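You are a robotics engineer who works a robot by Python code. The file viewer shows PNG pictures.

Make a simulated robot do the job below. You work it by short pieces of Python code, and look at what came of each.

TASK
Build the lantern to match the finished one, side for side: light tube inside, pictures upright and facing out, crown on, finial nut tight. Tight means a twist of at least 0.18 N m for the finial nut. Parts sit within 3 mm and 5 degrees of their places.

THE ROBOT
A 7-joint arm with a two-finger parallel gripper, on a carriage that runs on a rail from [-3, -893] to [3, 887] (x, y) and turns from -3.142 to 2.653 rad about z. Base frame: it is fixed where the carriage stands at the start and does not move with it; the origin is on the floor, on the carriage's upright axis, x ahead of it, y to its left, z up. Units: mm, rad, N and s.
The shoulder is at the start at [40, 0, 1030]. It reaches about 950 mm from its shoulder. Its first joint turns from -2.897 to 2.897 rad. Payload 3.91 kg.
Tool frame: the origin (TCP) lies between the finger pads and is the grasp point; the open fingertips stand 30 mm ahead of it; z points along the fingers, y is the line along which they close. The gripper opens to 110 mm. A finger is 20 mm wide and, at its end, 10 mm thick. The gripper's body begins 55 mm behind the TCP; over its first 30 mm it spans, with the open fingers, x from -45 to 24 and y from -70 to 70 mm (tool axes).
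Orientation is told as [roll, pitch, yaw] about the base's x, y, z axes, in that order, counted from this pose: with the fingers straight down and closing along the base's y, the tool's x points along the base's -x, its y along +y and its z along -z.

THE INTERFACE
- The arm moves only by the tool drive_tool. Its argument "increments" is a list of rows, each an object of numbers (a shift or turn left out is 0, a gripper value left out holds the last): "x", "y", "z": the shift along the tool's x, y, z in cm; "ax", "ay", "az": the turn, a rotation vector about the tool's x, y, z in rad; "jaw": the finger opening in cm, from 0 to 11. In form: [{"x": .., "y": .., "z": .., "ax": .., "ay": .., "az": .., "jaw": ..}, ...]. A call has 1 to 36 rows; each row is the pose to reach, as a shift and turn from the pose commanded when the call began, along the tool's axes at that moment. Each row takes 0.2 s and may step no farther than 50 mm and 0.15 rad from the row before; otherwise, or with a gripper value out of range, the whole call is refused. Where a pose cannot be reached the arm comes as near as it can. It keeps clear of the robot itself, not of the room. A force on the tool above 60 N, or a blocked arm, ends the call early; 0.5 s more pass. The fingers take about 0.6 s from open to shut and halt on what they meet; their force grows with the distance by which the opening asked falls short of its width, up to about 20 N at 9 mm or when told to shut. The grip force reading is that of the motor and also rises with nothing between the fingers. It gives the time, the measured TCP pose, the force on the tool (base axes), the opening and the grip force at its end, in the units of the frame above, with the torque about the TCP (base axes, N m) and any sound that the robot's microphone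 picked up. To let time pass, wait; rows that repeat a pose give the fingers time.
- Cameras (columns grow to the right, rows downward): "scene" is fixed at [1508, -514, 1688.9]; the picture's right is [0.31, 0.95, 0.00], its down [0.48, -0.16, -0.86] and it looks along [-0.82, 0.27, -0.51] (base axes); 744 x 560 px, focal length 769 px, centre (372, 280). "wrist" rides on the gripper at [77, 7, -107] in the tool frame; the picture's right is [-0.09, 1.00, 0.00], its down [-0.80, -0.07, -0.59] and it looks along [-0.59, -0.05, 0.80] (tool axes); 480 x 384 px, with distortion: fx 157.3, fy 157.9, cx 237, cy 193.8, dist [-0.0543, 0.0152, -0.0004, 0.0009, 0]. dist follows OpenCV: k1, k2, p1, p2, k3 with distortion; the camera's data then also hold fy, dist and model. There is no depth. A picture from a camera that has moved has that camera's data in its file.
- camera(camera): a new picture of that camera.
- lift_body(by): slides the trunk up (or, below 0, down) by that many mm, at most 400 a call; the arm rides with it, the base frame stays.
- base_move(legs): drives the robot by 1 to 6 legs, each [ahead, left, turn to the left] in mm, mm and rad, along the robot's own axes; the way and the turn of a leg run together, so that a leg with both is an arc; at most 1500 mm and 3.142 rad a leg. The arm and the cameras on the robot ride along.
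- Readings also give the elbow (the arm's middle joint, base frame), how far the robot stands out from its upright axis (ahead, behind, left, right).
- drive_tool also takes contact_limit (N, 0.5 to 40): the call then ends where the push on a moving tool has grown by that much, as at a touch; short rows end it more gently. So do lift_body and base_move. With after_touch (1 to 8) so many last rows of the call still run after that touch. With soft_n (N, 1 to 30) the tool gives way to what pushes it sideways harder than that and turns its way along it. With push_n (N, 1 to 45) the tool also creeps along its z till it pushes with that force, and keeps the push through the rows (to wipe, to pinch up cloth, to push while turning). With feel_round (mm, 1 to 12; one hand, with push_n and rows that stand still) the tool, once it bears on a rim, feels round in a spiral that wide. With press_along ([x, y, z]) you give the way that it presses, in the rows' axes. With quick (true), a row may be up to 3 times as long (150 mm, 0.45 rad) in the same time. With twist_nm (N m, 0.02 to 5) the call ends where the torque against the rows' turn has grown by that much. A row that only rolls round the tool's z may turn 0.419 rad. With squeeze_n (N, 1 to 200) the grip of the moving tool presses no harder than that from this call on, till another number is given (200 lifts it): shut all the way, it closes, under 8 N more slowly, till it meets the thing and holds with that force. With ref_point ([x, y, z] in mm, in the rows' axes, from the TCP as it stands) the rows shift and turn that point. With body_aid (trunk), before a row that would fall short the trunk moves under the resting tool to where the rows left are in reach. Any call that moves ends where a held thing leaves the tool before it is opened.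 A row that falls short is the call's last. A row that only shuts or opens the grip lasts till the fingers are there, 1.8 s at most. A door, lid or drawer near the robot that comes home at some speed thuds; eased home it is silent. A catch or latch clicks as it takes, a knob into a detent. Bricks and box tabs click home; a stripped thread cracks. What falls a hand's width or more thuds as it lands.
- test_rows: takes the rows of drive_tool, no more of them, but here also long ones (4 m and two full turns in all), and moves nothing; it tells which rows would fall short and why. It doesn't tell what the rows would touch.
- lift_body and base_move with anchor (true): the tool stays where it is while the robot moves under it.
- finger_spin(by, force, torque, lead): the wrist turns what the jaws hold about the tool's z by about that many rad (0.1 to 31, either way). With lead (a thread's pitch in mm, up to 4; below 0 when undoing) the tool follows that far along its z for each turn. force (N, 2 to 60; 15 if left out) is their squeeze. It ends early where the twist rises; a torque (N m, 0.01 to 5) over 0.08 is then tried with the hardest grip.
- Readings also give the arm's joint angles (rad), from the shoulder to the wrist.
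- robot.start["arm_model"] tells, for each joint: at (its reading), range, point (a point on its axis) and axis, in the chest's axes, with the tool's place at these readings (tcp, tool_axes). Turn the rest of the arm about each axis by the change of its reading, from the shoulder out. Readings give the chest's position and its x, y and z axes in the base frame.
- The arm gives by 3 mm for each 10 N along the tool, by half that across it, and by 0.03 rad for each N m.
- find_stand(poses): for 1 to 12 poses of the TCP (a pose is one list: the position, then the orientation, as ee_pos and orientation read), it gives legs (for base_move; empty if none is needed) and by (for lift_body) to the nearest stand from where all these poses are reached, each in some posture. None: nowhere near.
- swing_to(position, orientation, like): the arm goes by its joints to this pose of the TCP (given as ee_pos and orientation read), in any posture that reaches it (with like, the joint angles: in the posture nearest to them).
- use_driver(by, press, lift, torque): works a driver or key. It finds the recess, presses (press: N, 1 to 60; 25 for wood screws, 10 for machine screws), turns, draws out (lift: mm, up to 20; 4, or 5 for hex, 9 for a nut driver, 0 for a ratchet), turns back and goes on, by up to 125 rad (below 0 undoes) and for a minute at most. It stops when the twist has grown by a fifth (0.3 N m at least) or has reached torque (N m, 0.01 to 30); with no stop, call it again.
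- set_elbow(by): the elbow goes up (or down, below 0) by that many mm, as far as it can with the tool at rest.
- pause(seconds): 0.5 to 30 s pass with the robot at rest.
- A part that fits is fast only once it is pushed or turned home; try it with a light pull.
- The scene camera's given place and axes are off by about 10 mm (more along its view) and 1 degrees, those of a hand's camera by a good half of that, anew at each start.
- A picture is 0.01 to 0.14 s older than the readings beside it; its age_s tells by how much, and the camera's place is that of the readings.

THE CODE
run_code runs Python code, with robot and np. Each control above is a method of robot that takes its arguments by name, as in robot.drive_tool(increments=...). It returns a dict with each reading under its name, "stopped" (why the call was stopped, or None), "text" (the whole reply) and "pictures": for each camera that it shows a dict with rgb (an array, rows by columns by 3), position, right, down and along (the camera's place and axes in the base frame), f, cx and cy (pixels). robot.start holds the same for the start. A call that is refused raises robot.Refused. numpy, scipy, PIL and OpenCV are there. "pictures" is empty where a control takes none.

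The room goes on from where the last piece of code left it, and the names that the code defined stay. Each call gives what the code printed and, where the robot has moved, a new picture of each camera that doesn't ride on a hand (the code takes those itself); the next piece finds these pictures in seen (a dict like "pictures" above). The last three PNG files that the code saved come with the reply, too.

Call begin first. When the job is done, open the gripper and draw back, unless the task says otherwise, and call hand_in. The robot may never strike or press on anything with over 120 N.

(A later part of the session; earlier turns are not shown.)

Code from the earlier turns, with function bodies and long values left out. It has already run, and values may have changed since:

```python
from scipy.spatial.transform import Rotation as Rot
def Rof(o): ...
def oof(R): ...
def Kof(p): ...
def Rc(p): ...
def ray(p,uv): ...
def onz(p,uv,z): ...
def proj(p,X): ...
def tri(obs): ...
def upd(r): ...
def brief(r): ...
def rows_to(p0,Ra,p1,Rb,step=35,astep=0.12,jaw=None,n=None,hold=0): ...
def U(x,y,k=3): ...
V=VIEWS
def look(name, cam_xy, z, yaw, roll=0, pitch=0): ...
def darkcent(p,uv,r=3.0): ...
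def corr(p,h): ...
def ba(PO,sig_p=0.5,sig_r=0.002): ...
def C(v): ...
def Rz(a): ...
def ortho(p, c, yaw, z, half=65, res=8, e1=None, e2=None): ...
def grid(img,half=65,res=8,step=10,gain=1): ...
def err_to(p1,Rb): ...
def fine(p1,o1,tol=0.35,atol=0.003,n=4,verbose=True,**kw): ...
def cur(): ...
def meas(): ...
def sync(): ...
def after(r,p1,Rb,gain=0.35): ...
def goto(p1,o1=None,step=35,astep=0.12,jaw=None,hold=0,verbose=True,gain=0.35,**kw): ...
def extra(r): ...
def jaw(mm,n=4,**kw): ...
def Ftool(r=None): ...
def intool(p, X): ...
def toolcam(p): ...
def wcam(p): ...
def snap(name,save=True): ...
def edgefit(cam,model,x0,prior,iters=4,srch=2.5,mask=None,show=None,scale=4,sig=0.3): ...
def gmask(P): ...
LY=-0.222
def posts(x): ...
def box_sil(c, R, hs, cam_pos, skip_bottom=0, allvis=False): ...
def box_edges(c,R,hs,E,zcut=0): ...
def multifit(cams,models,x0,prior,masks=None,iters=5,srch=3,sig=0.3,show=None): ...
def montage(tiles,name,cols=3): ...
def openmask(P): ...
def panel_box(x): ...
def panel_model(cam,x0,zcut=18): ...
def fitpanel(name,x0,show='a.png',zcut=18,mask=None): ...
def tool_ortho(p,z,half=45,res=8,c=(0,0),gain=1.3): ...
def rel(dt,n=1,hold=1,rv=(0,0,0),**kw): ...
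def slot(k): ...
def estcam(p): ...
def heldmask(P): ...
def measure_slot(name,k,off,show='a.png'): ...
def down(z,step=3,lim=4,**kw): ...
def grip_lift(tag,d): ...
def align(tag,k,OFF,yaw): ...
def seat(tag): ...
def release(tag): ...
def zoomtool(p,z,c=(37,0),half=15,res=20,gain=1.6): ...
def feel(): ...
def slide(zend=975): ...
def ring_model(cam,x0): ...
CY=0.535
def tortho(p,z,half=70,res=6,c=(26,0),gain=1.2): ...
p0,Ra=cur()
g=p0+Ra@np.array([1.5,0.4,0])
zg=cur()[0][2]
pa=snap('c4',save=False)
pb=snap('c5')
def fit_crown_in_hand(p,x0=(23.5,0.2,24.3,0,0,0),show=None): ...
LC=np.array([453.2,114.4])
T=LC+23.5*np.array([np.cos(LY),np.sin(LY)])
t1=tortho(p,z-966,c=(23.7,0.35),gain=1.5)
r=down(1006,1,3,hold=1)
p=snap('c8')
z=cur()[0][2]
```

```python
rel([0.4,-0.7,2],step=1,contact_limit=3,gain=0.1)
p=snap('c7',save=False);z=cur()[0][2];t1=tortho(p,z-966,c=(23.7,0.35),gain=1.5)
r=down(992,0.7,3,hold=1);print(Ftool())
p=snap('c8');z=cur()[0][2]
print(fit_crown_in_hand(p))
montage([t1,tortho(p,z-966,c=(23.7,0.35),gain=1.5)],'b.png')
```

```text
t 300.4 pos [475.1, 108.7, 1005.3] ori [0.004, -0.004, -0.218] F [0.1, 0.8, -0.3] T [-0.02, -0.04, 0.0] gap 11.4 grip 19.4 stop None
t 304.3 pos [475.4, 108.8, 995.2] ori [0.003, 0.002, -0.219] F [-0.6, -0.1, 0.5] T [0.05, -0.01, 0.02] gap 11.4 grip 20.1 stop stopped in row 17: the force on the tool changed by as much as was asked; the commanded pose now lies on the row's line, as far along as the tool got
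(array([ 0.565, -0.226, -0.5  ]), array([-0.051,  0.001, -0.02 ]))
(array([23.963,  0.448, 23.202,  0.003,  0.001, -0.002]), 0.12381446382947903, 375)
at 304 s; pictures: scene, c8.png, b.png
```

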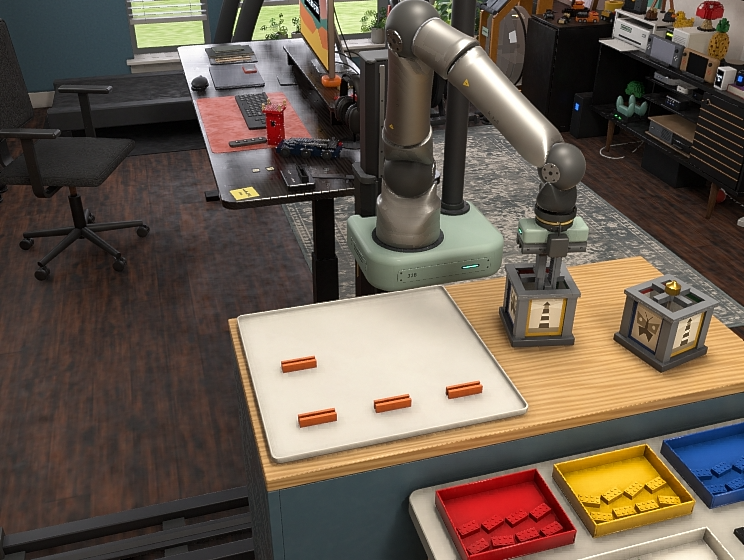

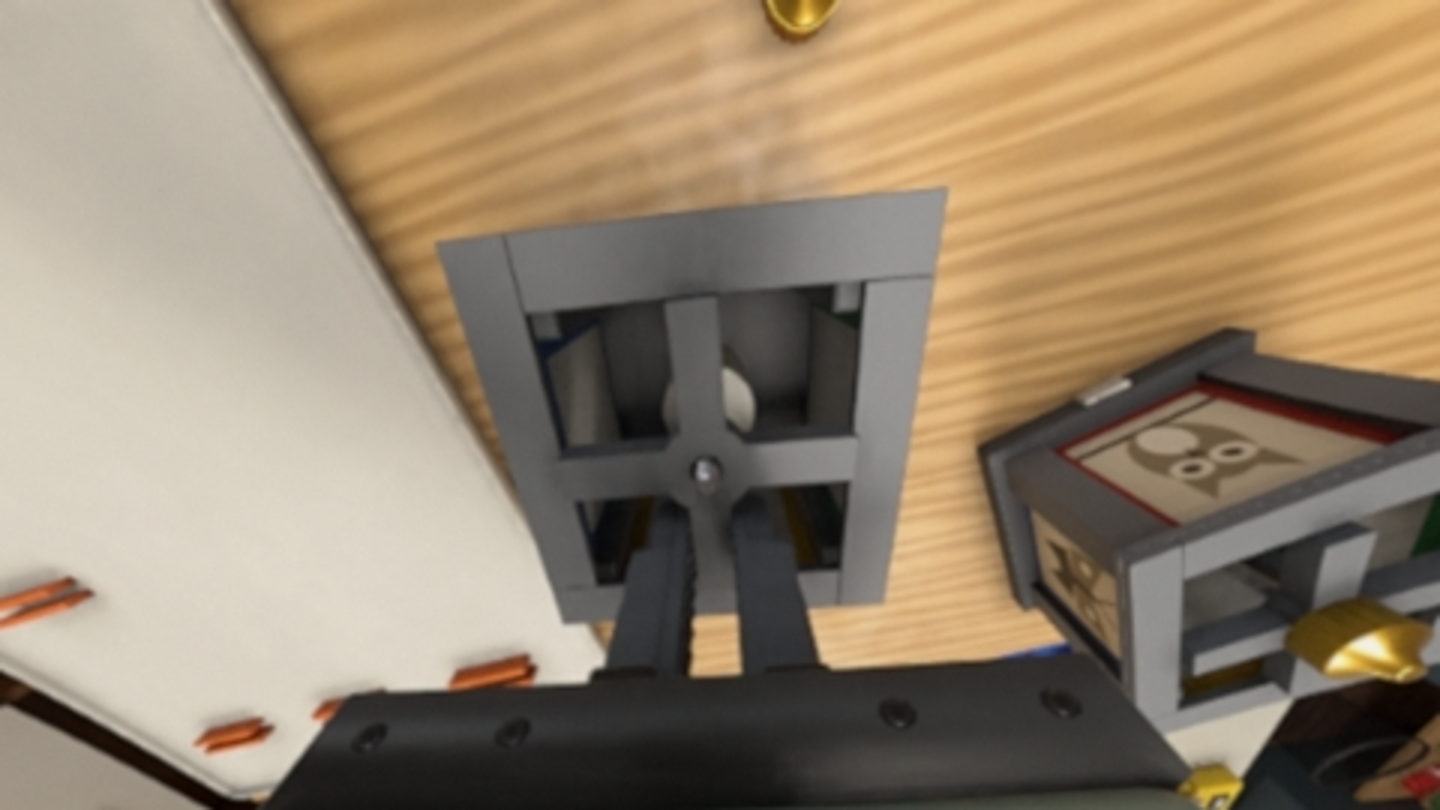

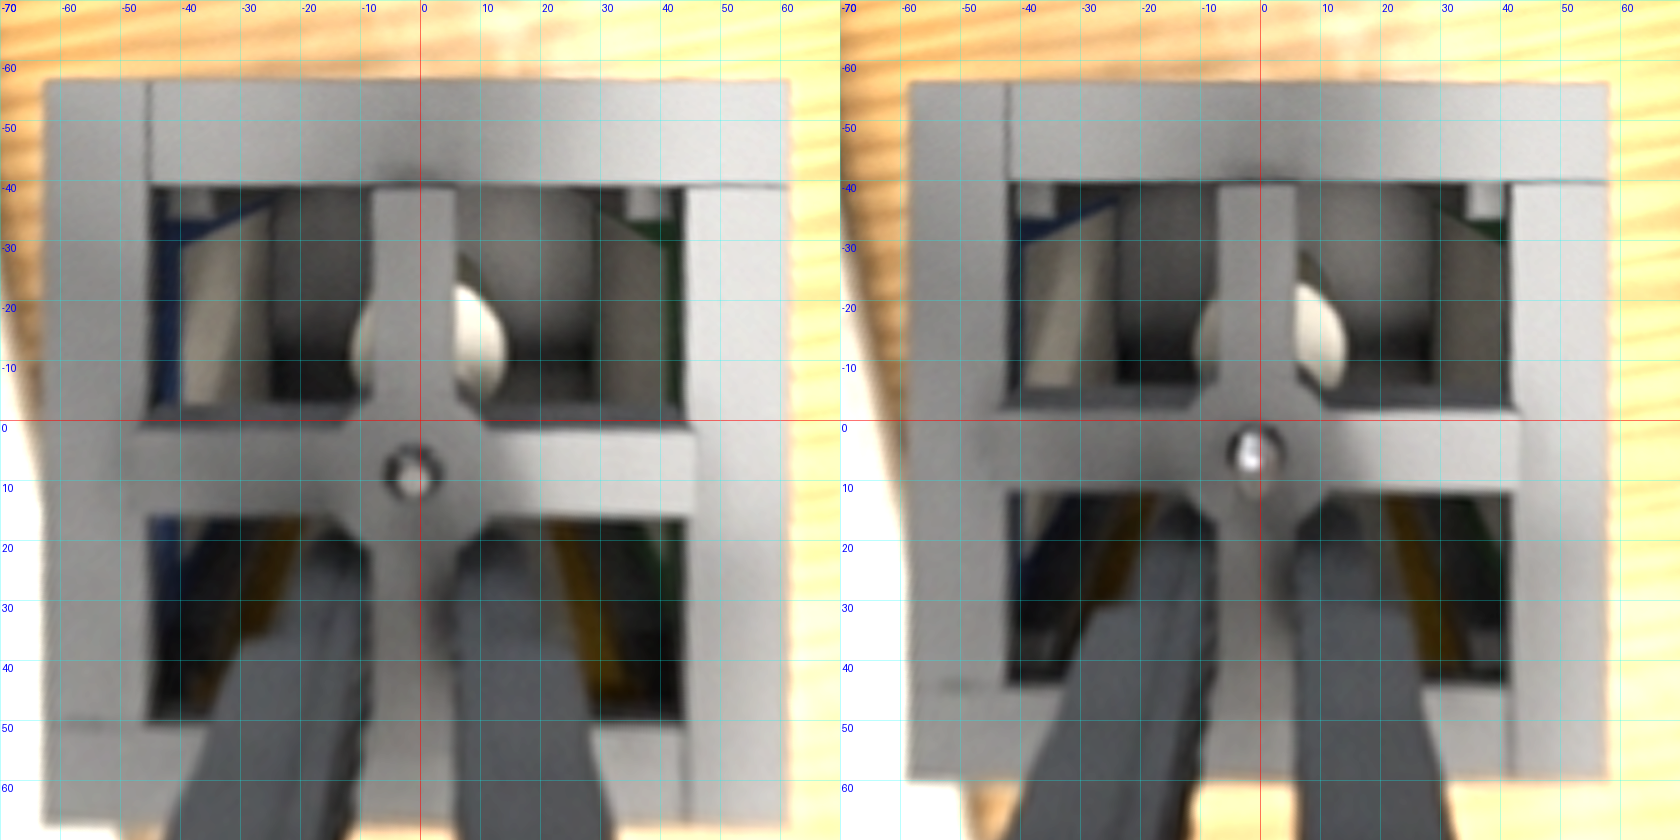

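```python
jaw(24,3)
r=rel([0,0,-30],step=4,contact_limit=4); assert not r['stopped']
r=rel([0,0,-30],step=15)
goto([500,104,1055],[0,0,LY],hold=1,jaw=60)
pa=snap('k1',save=False)
goto([420,125,1045],[0,0,LY],hold=1)
pb=snap('k2')
cams=[wcam(pa),wcam(pb)]
x0=[*LC,972,LY,112.2,8]
xk,rs=multifit(cams,[ring_model(c,x0) for c in cams],x0,[3,3,3,.03,.2,3],masks=[lambda P:P[:,1]>160]*2,show='a.png',srch=2)
print(xk,rs)
```

```text
t 305.3 pos [475.4, 108.8, 995.2] ori [0.003, 0.002, -0.219] F [-0.3, 0.3, 0.0] T [-0.03, 0.0, 0.01] gap 24.3 grip 0.3 stop None
t 307.4 pos [475.2, 108.2, 1024.8] ori [0.003, 0.002, -0.219] F [-0.1, 0.2, -0.2] T [-0.03, 0.0, 0.0] gap 24.3 grip 0.0 stop None
t 308.2 pos [476.3, 108.6, 1055.5] ori [0.003, 0.002, -0.219] F [0.6, -0.3, -0.3] T [-0.02, -0.01, -0.01] gap 24.3 grip 0.0 stop None
t 308.9 pos [499.3, 103.9, 1054.8] ori [-0.005, 0.0, -0.223] F [-0.3, -0.4, -0.2] T [0.0, 0.03, 0.01] gap 60.3 grip 0.2 stop None
t 310.0 pos [419.2, 125.9, 1043.8] ori [-0.005, -0.002, -0.223] F [0.6, -0.1, 0.1] T [-0.02, -0.02, 0.02] gap 60.3 grip 0.0 stop None
[453.01  113.738 972.574  -0.219 111.248   8.513] [0.12, 0.13]
at 310 s; pictures: scene, k2.png, a.png
```

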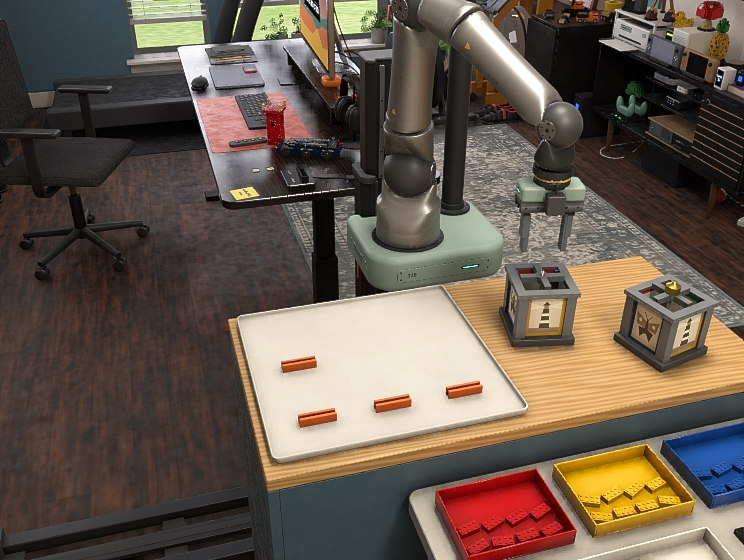

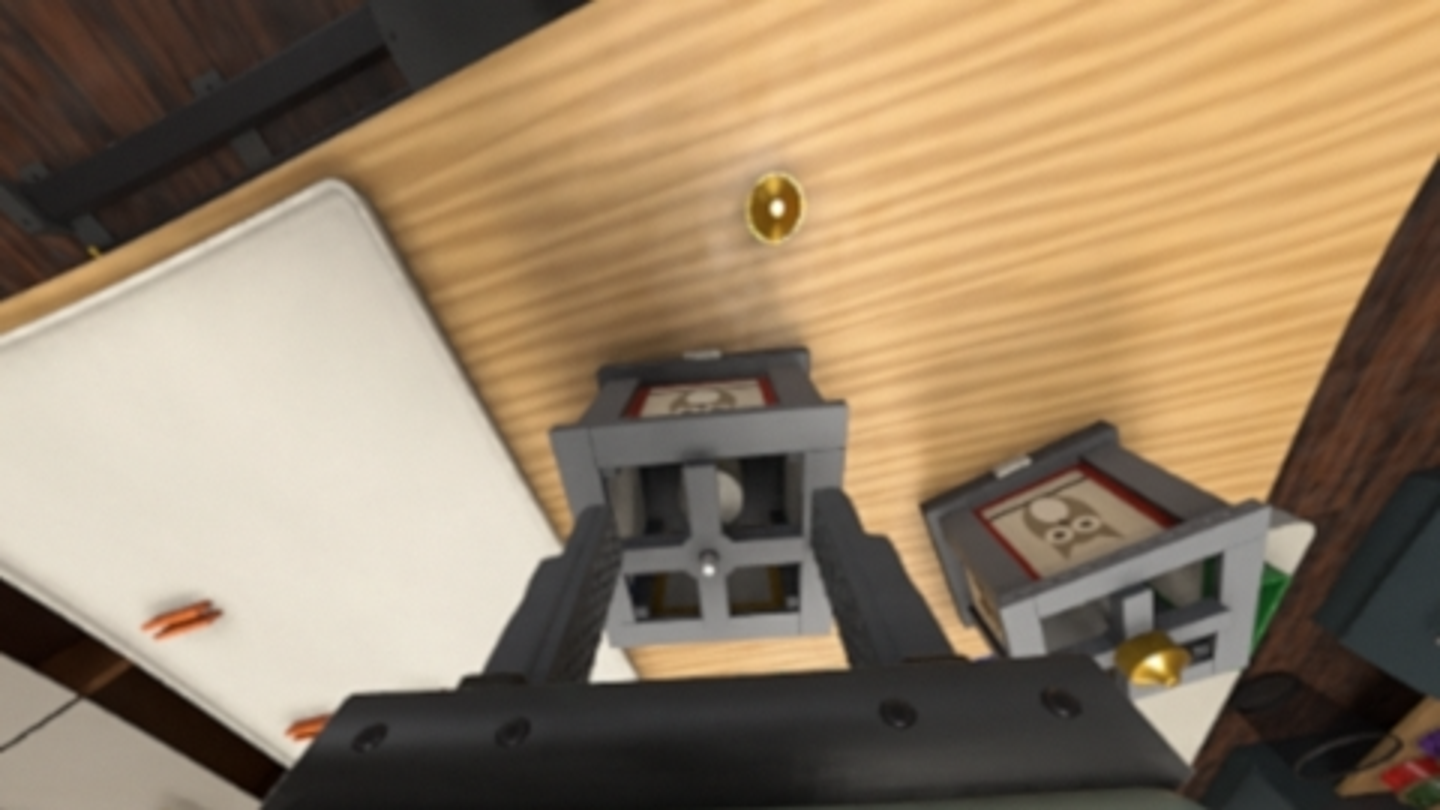

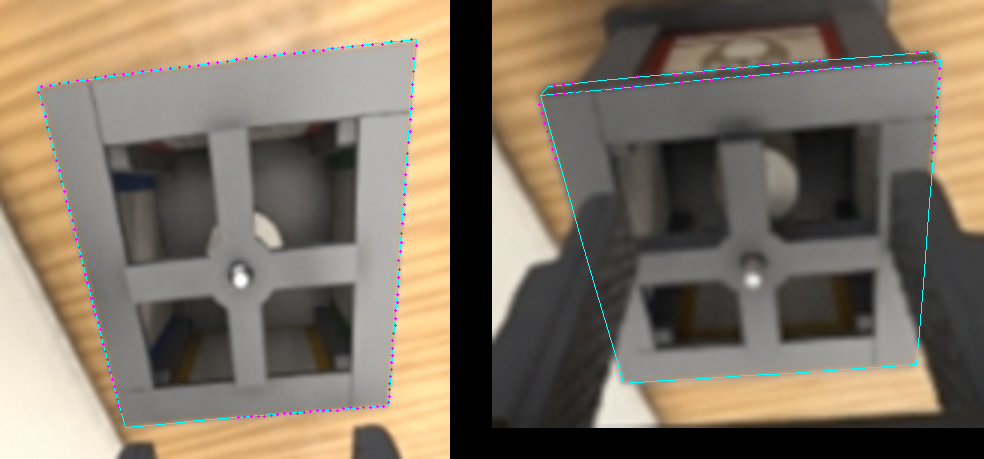

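```python
goto([345,181,1040],[0,0,LY],jaw=44)
goto([345,181,950],[0,0,LY],step=15,hold=1)
p=snap('m1')
tiles=[]
for v in('k2','m1','n3','g8','r8','u9'):
    c=wcam(V[v]) if 'est' in V[v] else C(V[v])
    tiles.append(grid(ortho(c,[345,181],0,875,25,10),25,10,5))
montage(tiles,'b.png')
```

```text
t 311.1 pos [345.9, 182.9, 1039.7] ori [0.002, -0.002, -0.225] F [0.7, 0.0, 0.1] T [-0.01, 0.02, 0.0] gap 44.1 grip 0.0 stop None
t 312.8 pos [345.6, 179.9, 949.6] ori [0.001, 0.0, -0.225] F [-0.2, -0.6, 0.2] T [0.01, -0.03, 0.02] gap 44.1 grip 0.0 stop None
at 313 s; pictures: scene, m1.png, b.png
```

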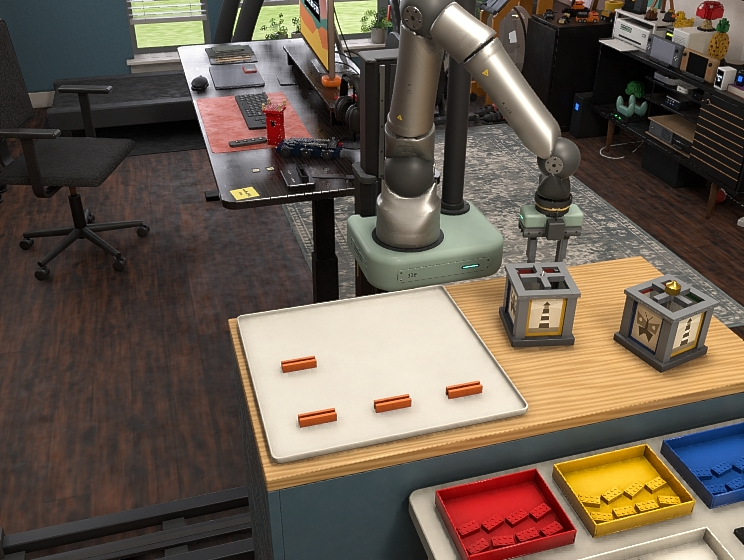

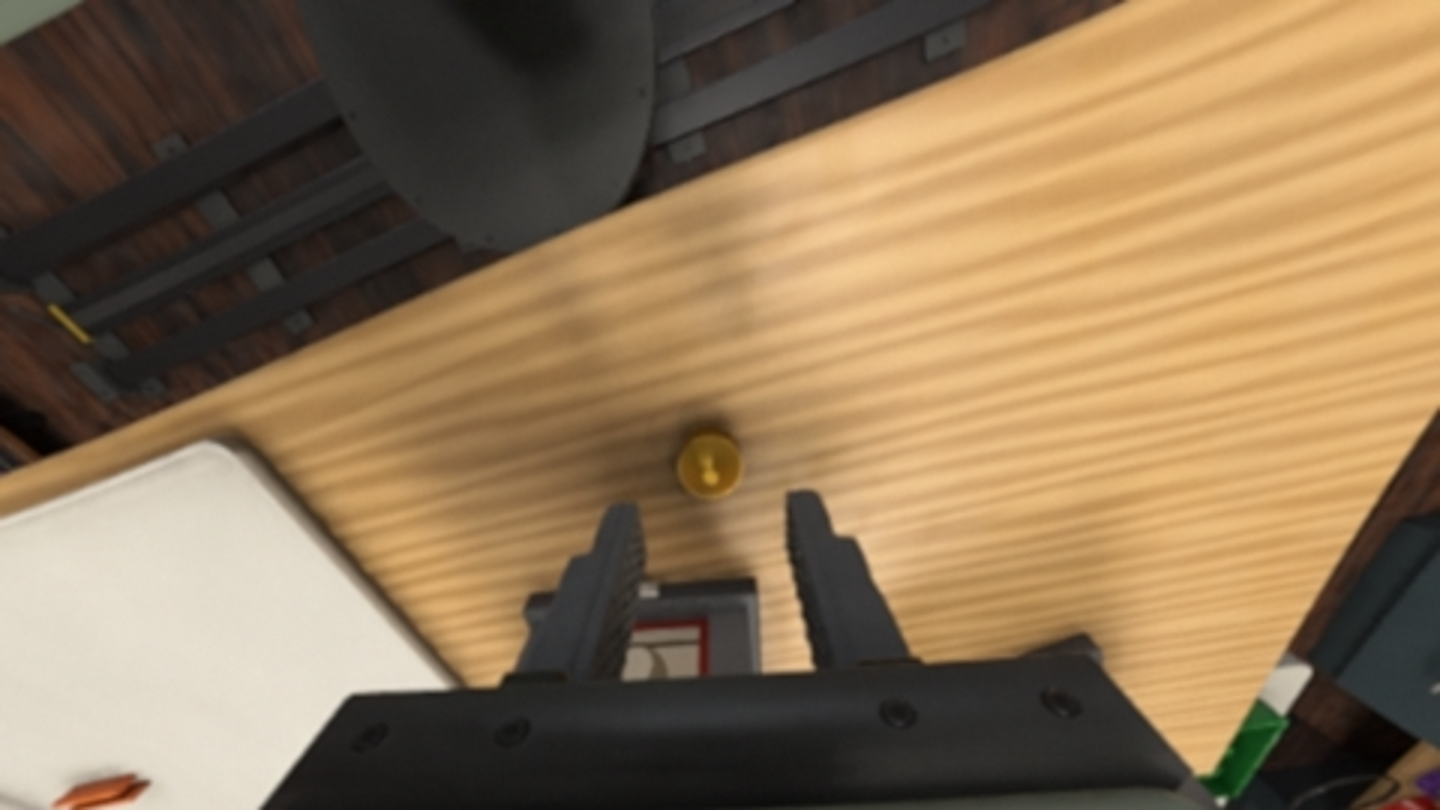

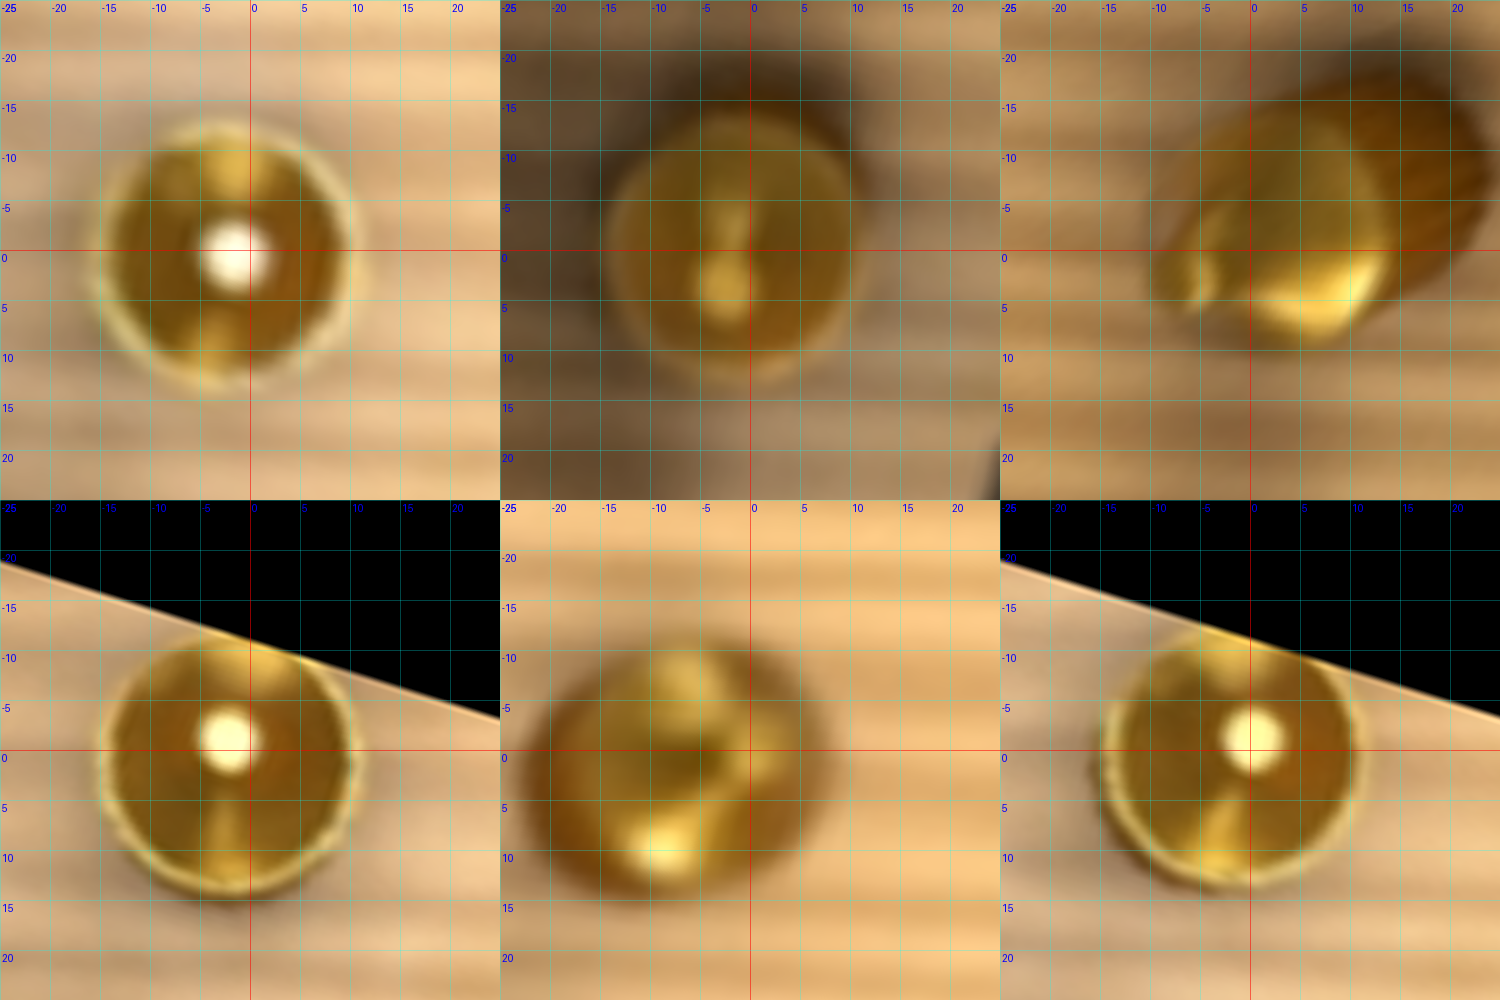

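```python
NC=np.array([345.3,179.1])
r=goto([*NC,915],[0,0,LY],step=5,contact_limit=4,hold=1); assert not r['stopped']
p=snap('m2',save=False);z=cur()[0][2];t1=tool_ortho(p,z-872,25,14)
r=goto([*NC,893],[0,0,LY],step=2.5,contact_limit=3,hold=1)
p=snap('m3');z=cur()[0][2];t2=tool_ortho(p,z-872,25,14)
montage([t1,t2],'b.png')
```

```text
t 314.6 pos [346.0, 178.0, 915.8] ori [0.001, -0.001, -0.223] F [-0.4, 0.7, 0.2] T [0.01, -0.01, 0.01] gap 44.1 grip 0.1 stop None
t 316.8 pos [346.1, 179.3, 894.3] ori [0.001, -0.001, -0.223] F [0.1, 0.4, 0.0] T [-0.02, 0.03, -0.01] gap 44.1 grip 0.0 stop None
at 317 s; pictures: scene, m3.png, b.png
```

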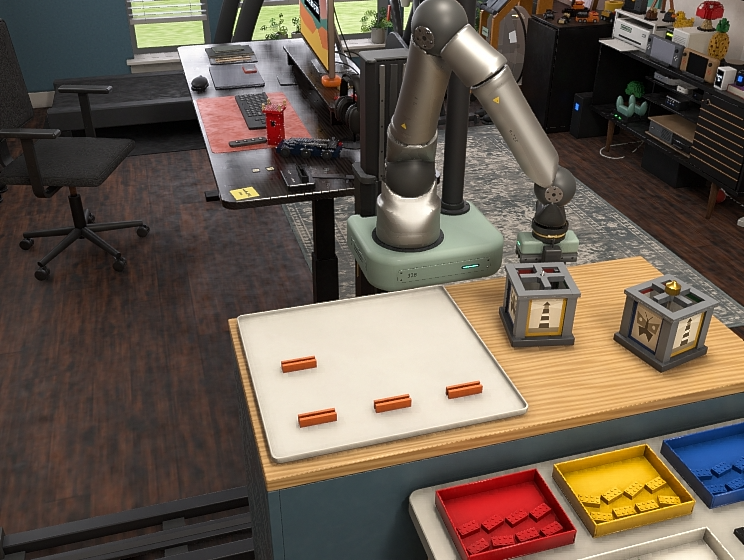

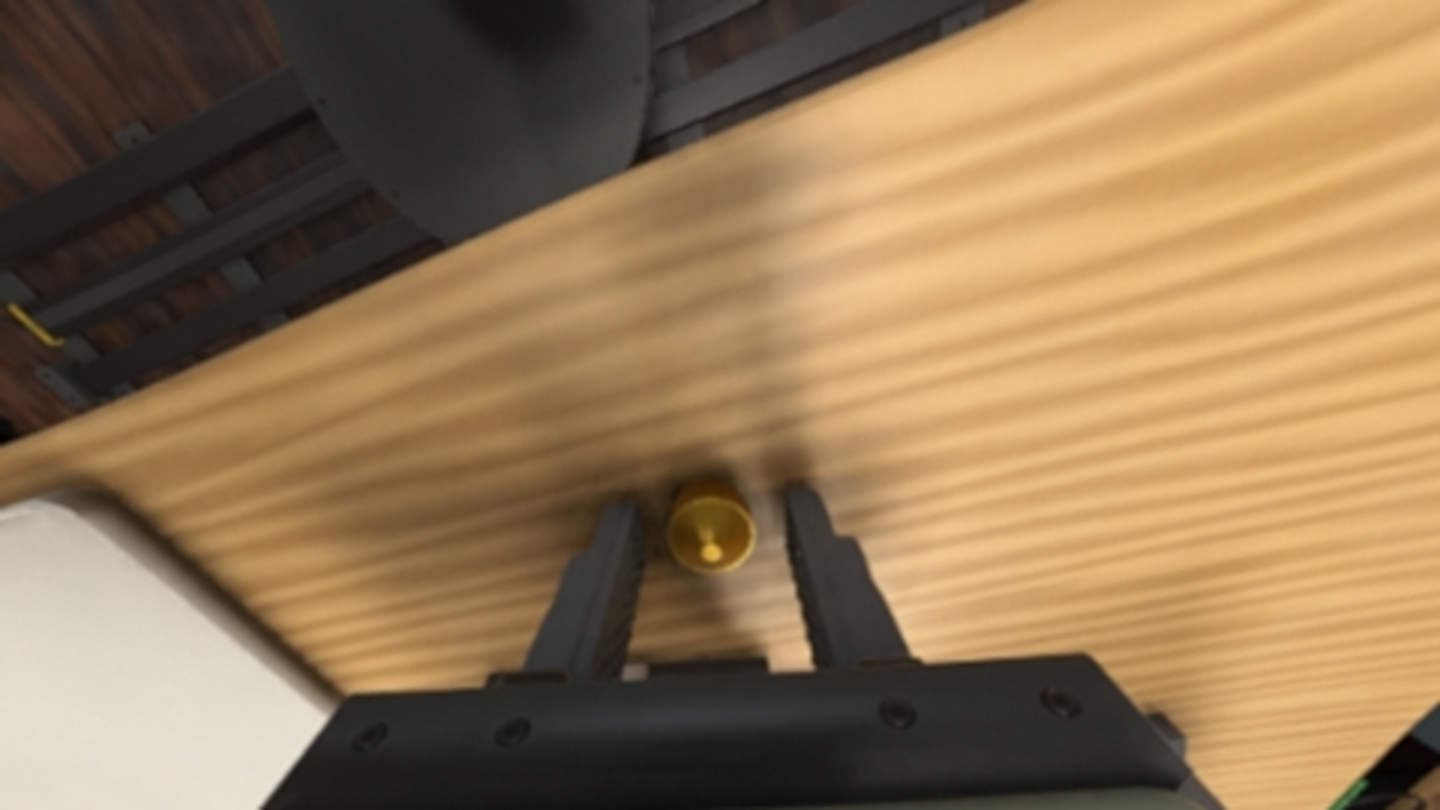

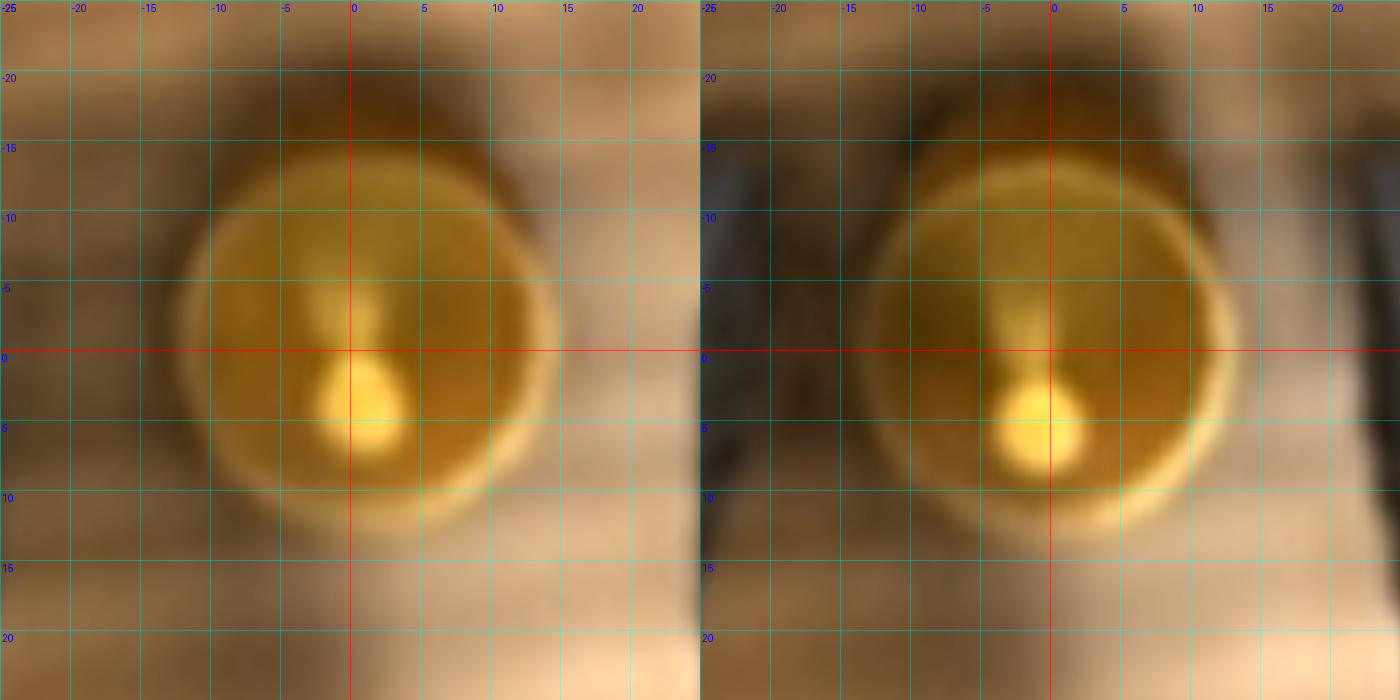

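```python
jaw(31,2)
jaw(0,5,squeeze_n=200)
zg=cur()[0][2];print(zg)
r=rel([0,0,-30],step=5,contact_limit=6)
r=goto([*NC,1045],[0,0,LY],step=20)
pa=snap('m4',save=False)
goto([*LC,1045],[0,0,LY],step=15)
goto([*LC,1029],[0,0,LY],step=4,hold=1,contact_limit=3)
p=snap('m5');z=cur()[0][2]
def crown_in_tool(name,show=None,mask=None):
    p=V[name];c=estcam(p);e,R=p['est']
    x0=[*LC,972.3,LY,112.0,8]
    xk,rs=multifit([c],[ring_model(c,x0)],x0,[3,3,2,.03,.05,.5],masks=[mask or nutmask],show=show,srch=2.5)
    Rt=R.T@(np.array([xk[0],xk[1],xk[2]+16])-e)
    print('crown',xk,rs,'rod tip in tool',Rt); return xk,Rt
def nutmask(P):
    x=P[:,0];y=P[:,1]
    return (y>215)|((y>159)&(np.abs(x-237)<32+(y-160)*0.4))
xk,Rt=crown_in_tool('m5','a.png')
montage([tool_ortho(pa,zg-872,25,14),tool_ortho(p,zg-872,25,14)],'b.png')
```

```text
t 317.6 pos [346.2, 179.2, 894.4] ori [0.001, -0.001, -0.223] F [-0.6, -1.2, -0.1] T [0.02, 0.0, -0.01] gap 31.3 grip 0.0 stop None
t 319.0 pos [346.2, 179.2, 894.2] ori [0.001, -0.001, -0.223] F [0.1, 0.1, -0.1] T [0.0, -0.03, 0.02] gap 24.6 grip 20.1 stop None
893.4549999999999
t 321.1 pos [345.4, 178.2, 923.9] ori [0.001, -0.001, -0.225] F [-0.1, 0.4, -1.7] T [0.02, -0.02, -0.01] gap 24.6 grip 20.1 stop None
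t 323.0 pos [345.2, 178.7, 1044.9] ori [0.001, -0.001, -0.223] F [-0.1, -0.4, 0.4] T [-0.06, 0.02, 0.06] gap 24.6 grip 20.4 stop None
t 325.3 pos [452.7, 115.0, 1044.9] ori [0.001, 0.0, -0.223] F [0.4, 0.1, -0.4] T [-0.01, 0.01, -0.02] gap 24.6 grip 19.5 stop None
t 326.4 pos [453.6, 114.1, 1029.5] ori [0.001, 0.0, -0.223] F [0.2, 0.5, -0.9] T [0.0, 0.02, 0.0] gap 24.6 grip 20.0 stop None
crown [451.857 113.823 972.386  -0.222 112.      0.474] [0.23] rod tip in tool [ 1.343 -0.801 40.788]
at 326 s; pictures: scene, m5.png, a.png, b.png
```

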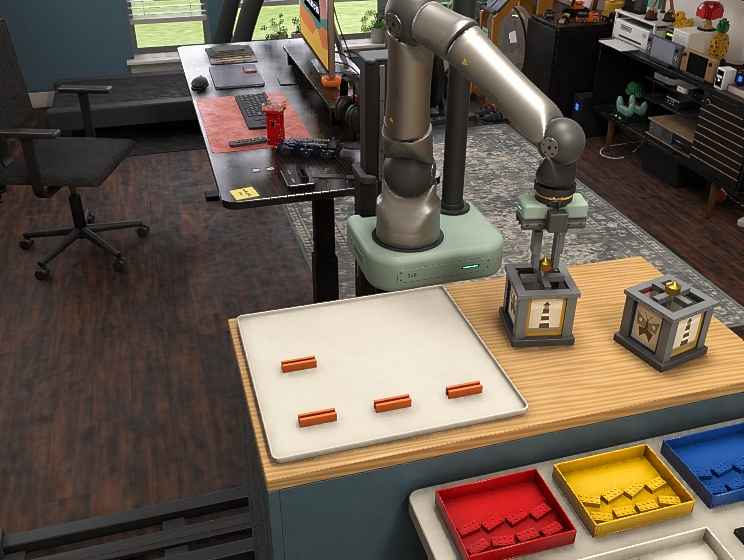

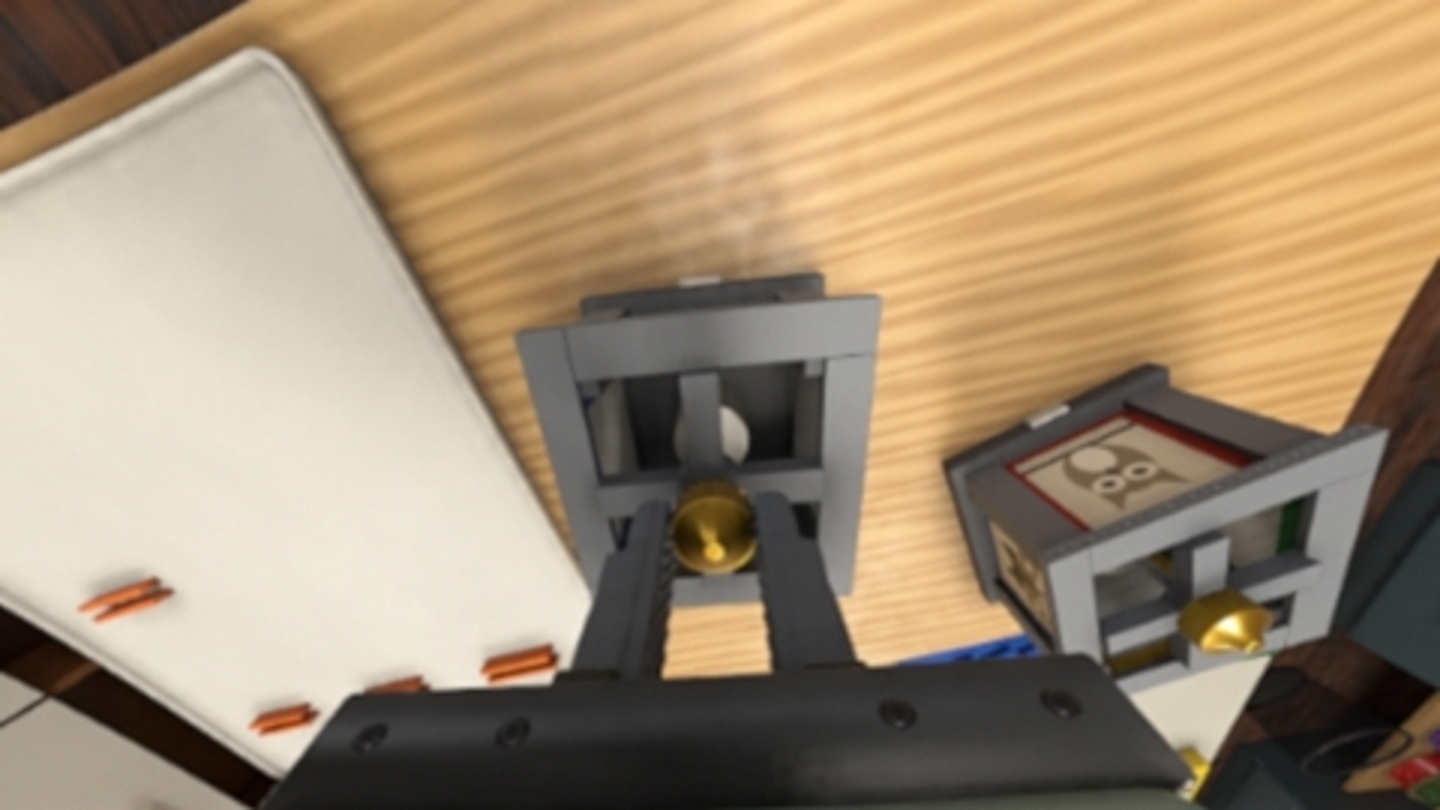

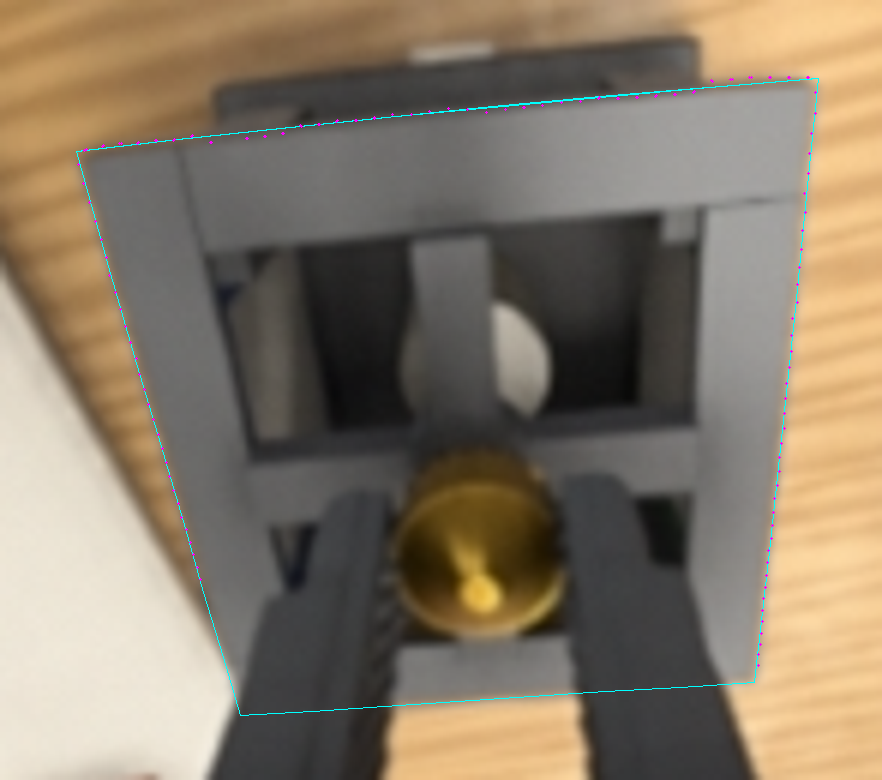

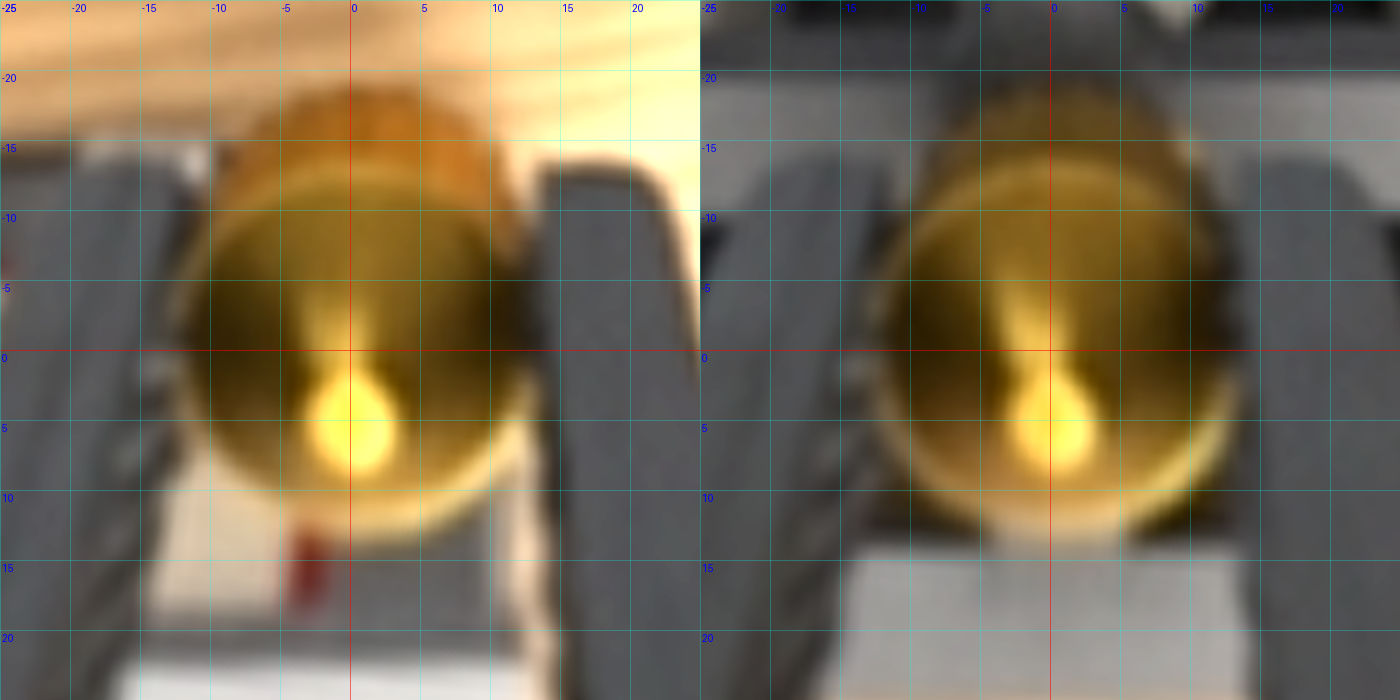

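```python
def crown_top(x):
    R=Rz(x[3]);c=np.array(x[:3]);P=lambda a,b,dz=0:c+R@[a,b,dz]
    w=56+x[4];i=40.1-x[4]*0
    return [(P(-w,-w),P(w,-w)),(P(-w,w),P(w,w)),(P(w,-w),P(w,w)),(P(-i,-33),P(-i,-9)),(P(-i,33),P(-i,9)),(P(-30,-i),P(-10,-i)),(P(-30,i),P(-10,i))]
def nutmask(P):
    x=P[:,0];y=P[:,1];a=np.abs(x-237.5)
    return (y>215)|((y>159)&(a<30+(y-160)*0.35)&~((y>194)&(a<12)))
def crown_in_tool(name,show=None,mask=nutmask,yaw=LY):
    p=V[name];c=estcam(p);e,R=p['est']
    xk,rs,n=edgefit(c,crown_top,[*LC,972.3,yaw,0],[3,3,2,.03,.1],mask=mask,show=show,iters=5)
    print('crown',xk,round(rs,2),n); return xk,c
xk1,c=crown_in_tool('k1',mask=lambda P:P[:,1]>160)
t1=grid(ortho(c,xk1[:2],LY,xk1[2]+16,15,20),15,20,5)
t2=grid(ortho(c,xk1[:2],LY,xk1[2]+6.5,15,20),15,20,5)
montage([t1,t2],'b.png')
xk,c=crown_in_tool('m5','a.png');e,R=V['m5']['est'];print(R.T@(xk[:3]+[0,0,16]-e))
```

```text
crown [453.426 114.033 971.444  -0.219   0.019] 0.12 306
crown [452.373 113.73  972.308  -0.22   -0.018] 0.12 225
[ 0.819 -0.778 40.867]
at 326 s; pictures: b.png, a.png
```

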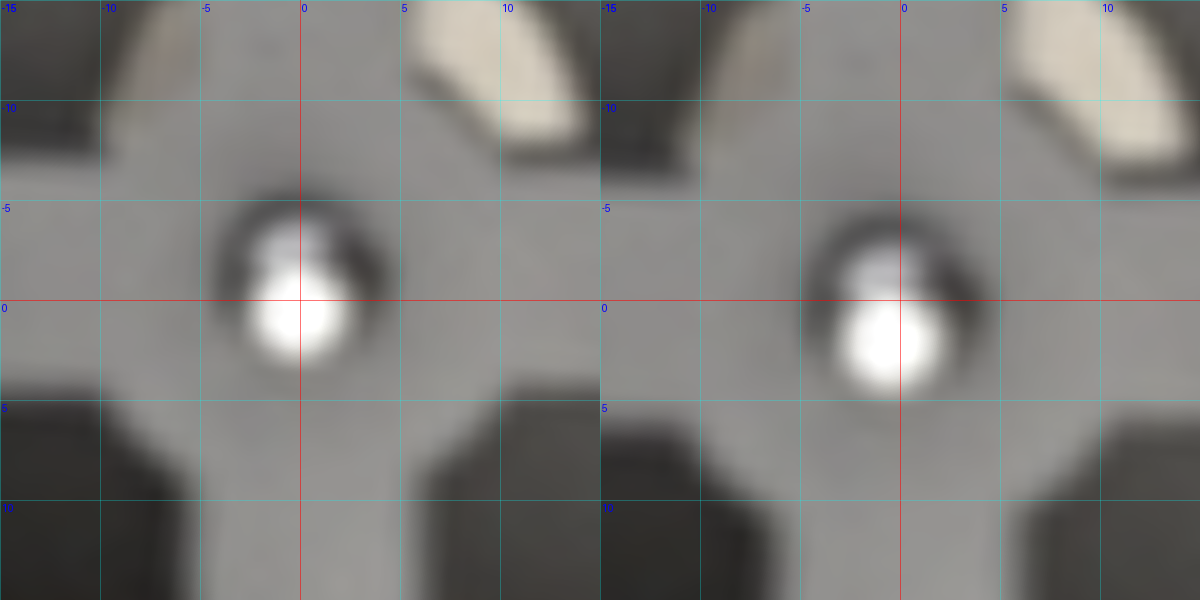

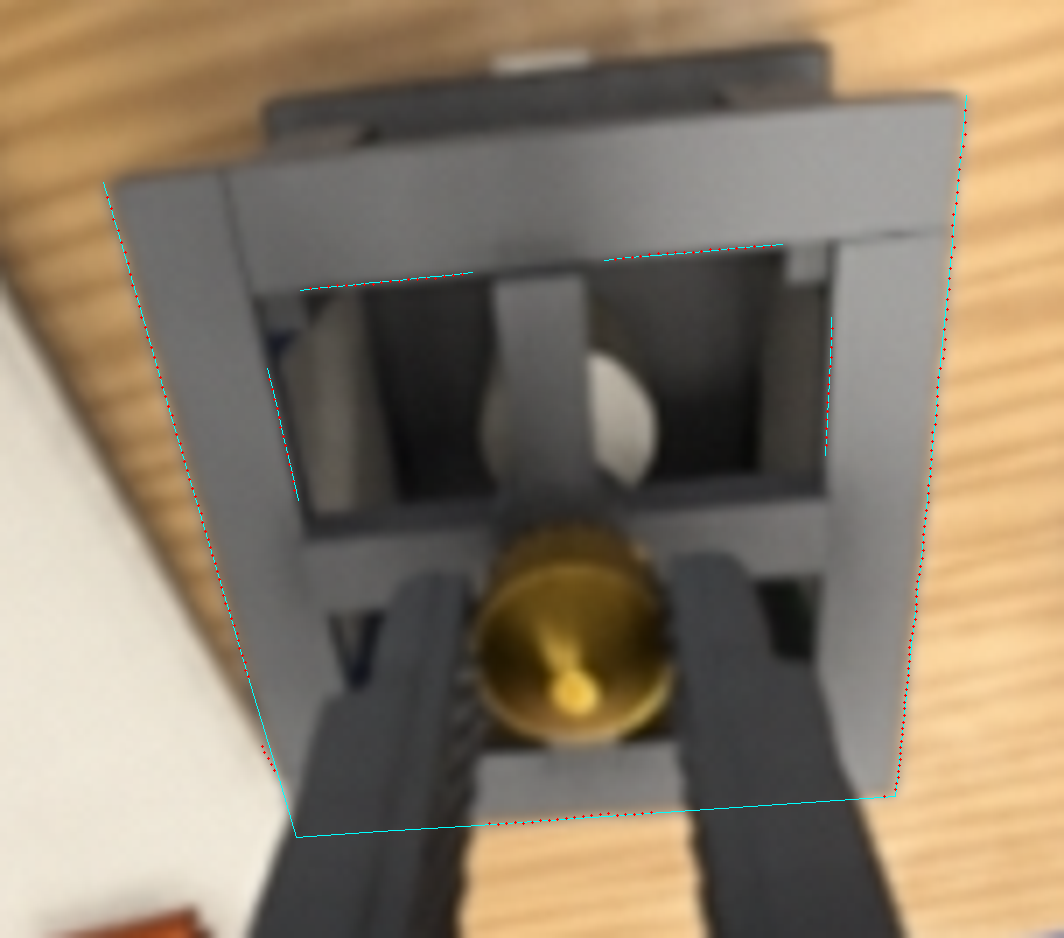

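```python
NOFF=np.array([0.2,0.5])
def rod_err(name='m6',yaw=LY,show=None):
    snap(name,save=False)
    xk,c=crown_in_tool(name,show,yaw=yaw);e,R=V[name]['est']
    Rt=R.T@(xk[:3]+Rz(xk[3])@[0.35,0,16]-e); d=Rt[:2]-NOFF; print('rod in tool',Rt,'need',d); return d
rel([0.2,-1.0,3],step=1.5,contact_limit=3,gain=0.1)
d=rod_err()
if np.abs(d).max()>0.4:
    rel([d[0]*.7,d[1]*.7,0],gain=0.1); d=rod_err()
r=down(1012,0.7,3);print(Ftool())
d=rod_err();snap('m7')
print(r['text'])
```

```text
t 327.4 pos [452.8, 113.7, 1026.5] ori [0.001, -0.001, -0.223] F [0.0, 0.6, -1.7] T [0.02, 0.03, 0.02] gap 24.6 grip 20.0 stop None
crown [452.98  113.68  971.596  -0.221  -0.06 ] 0.12 227
rod in tool [-0.35   0.274 38.611] need [-0.55  -0.226]
t 327.9 pos [452.5, 113.0, 1025.8] ori [0.001, 0.0, -0.223] F [-0.1, -0.1, -0.2] T [0.03, 0.01, 0.0] gap 24.6 grip 20.0 stop None
crown [452.321 113.81  972.122  -0.22   -0.096] 0.12 227
rod in tool [ 0.637  0.444 38.045] need [ 0.437 -0.056]
t 331.0 pos [454.9, 113.3, 1018.6] ori [0.001, -0.001, -0.223] F [-0.6, 0.3, -0.3] T [-0.01, -0.01, 0.01] gap 24.6 grip 19.8 stop stopped in row 13: the force on the tool changed by as much as was asked; the commanded pose now lies on the row's line, as far along as the tool got
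(array([0.652, 0.16 , 0.3  ]), array([ 0.008, -0.012, -0.01 ]))
crown [454.253 113.856 972.713  -0.22   -0.044] 0.12 238
rod in tool [ 0.434  0.37  29.887] need [ 0.234 -0.13 ]
t: 331.0
ee_pos: [454.9, 113.3, 1018.6]
orientation: [0.001, -0.001, -0.223]
force: [-0.6, 0.3, -0.3]
wrist_torque: [-0.01, -0.01, 0.01]
finger_gap: 24.6
grip_force: 19.8
joint angles: [0.583, 0.321, 0.998, 1.979, -0.318, 1.007, 0.789]
elbow: [174.7, -49.3, 1386.4]
joints allow a turn about the tool's z of: [2.443, -4.538]
trunk travel left (down, up): [-475.0, 115.0]
robot x, y, heading: [1.7, 2.2, -0.001]
stands out: [510.0, 209.0, 1098.0, 1103.0]
chest position: [0.9, 0.5, 1030.2]
chest axes: [[1.0, 0.0, 0.0001], [0.0, 1.0, 0.0], [-0.0001, 0.0, 1.0]]
stopped in row 13: the force on the tool changed by as much as was asked; the commanded pose now lies on the row's line, as far along as the tool got
at 331 s; pictures: scene, m7.png
```

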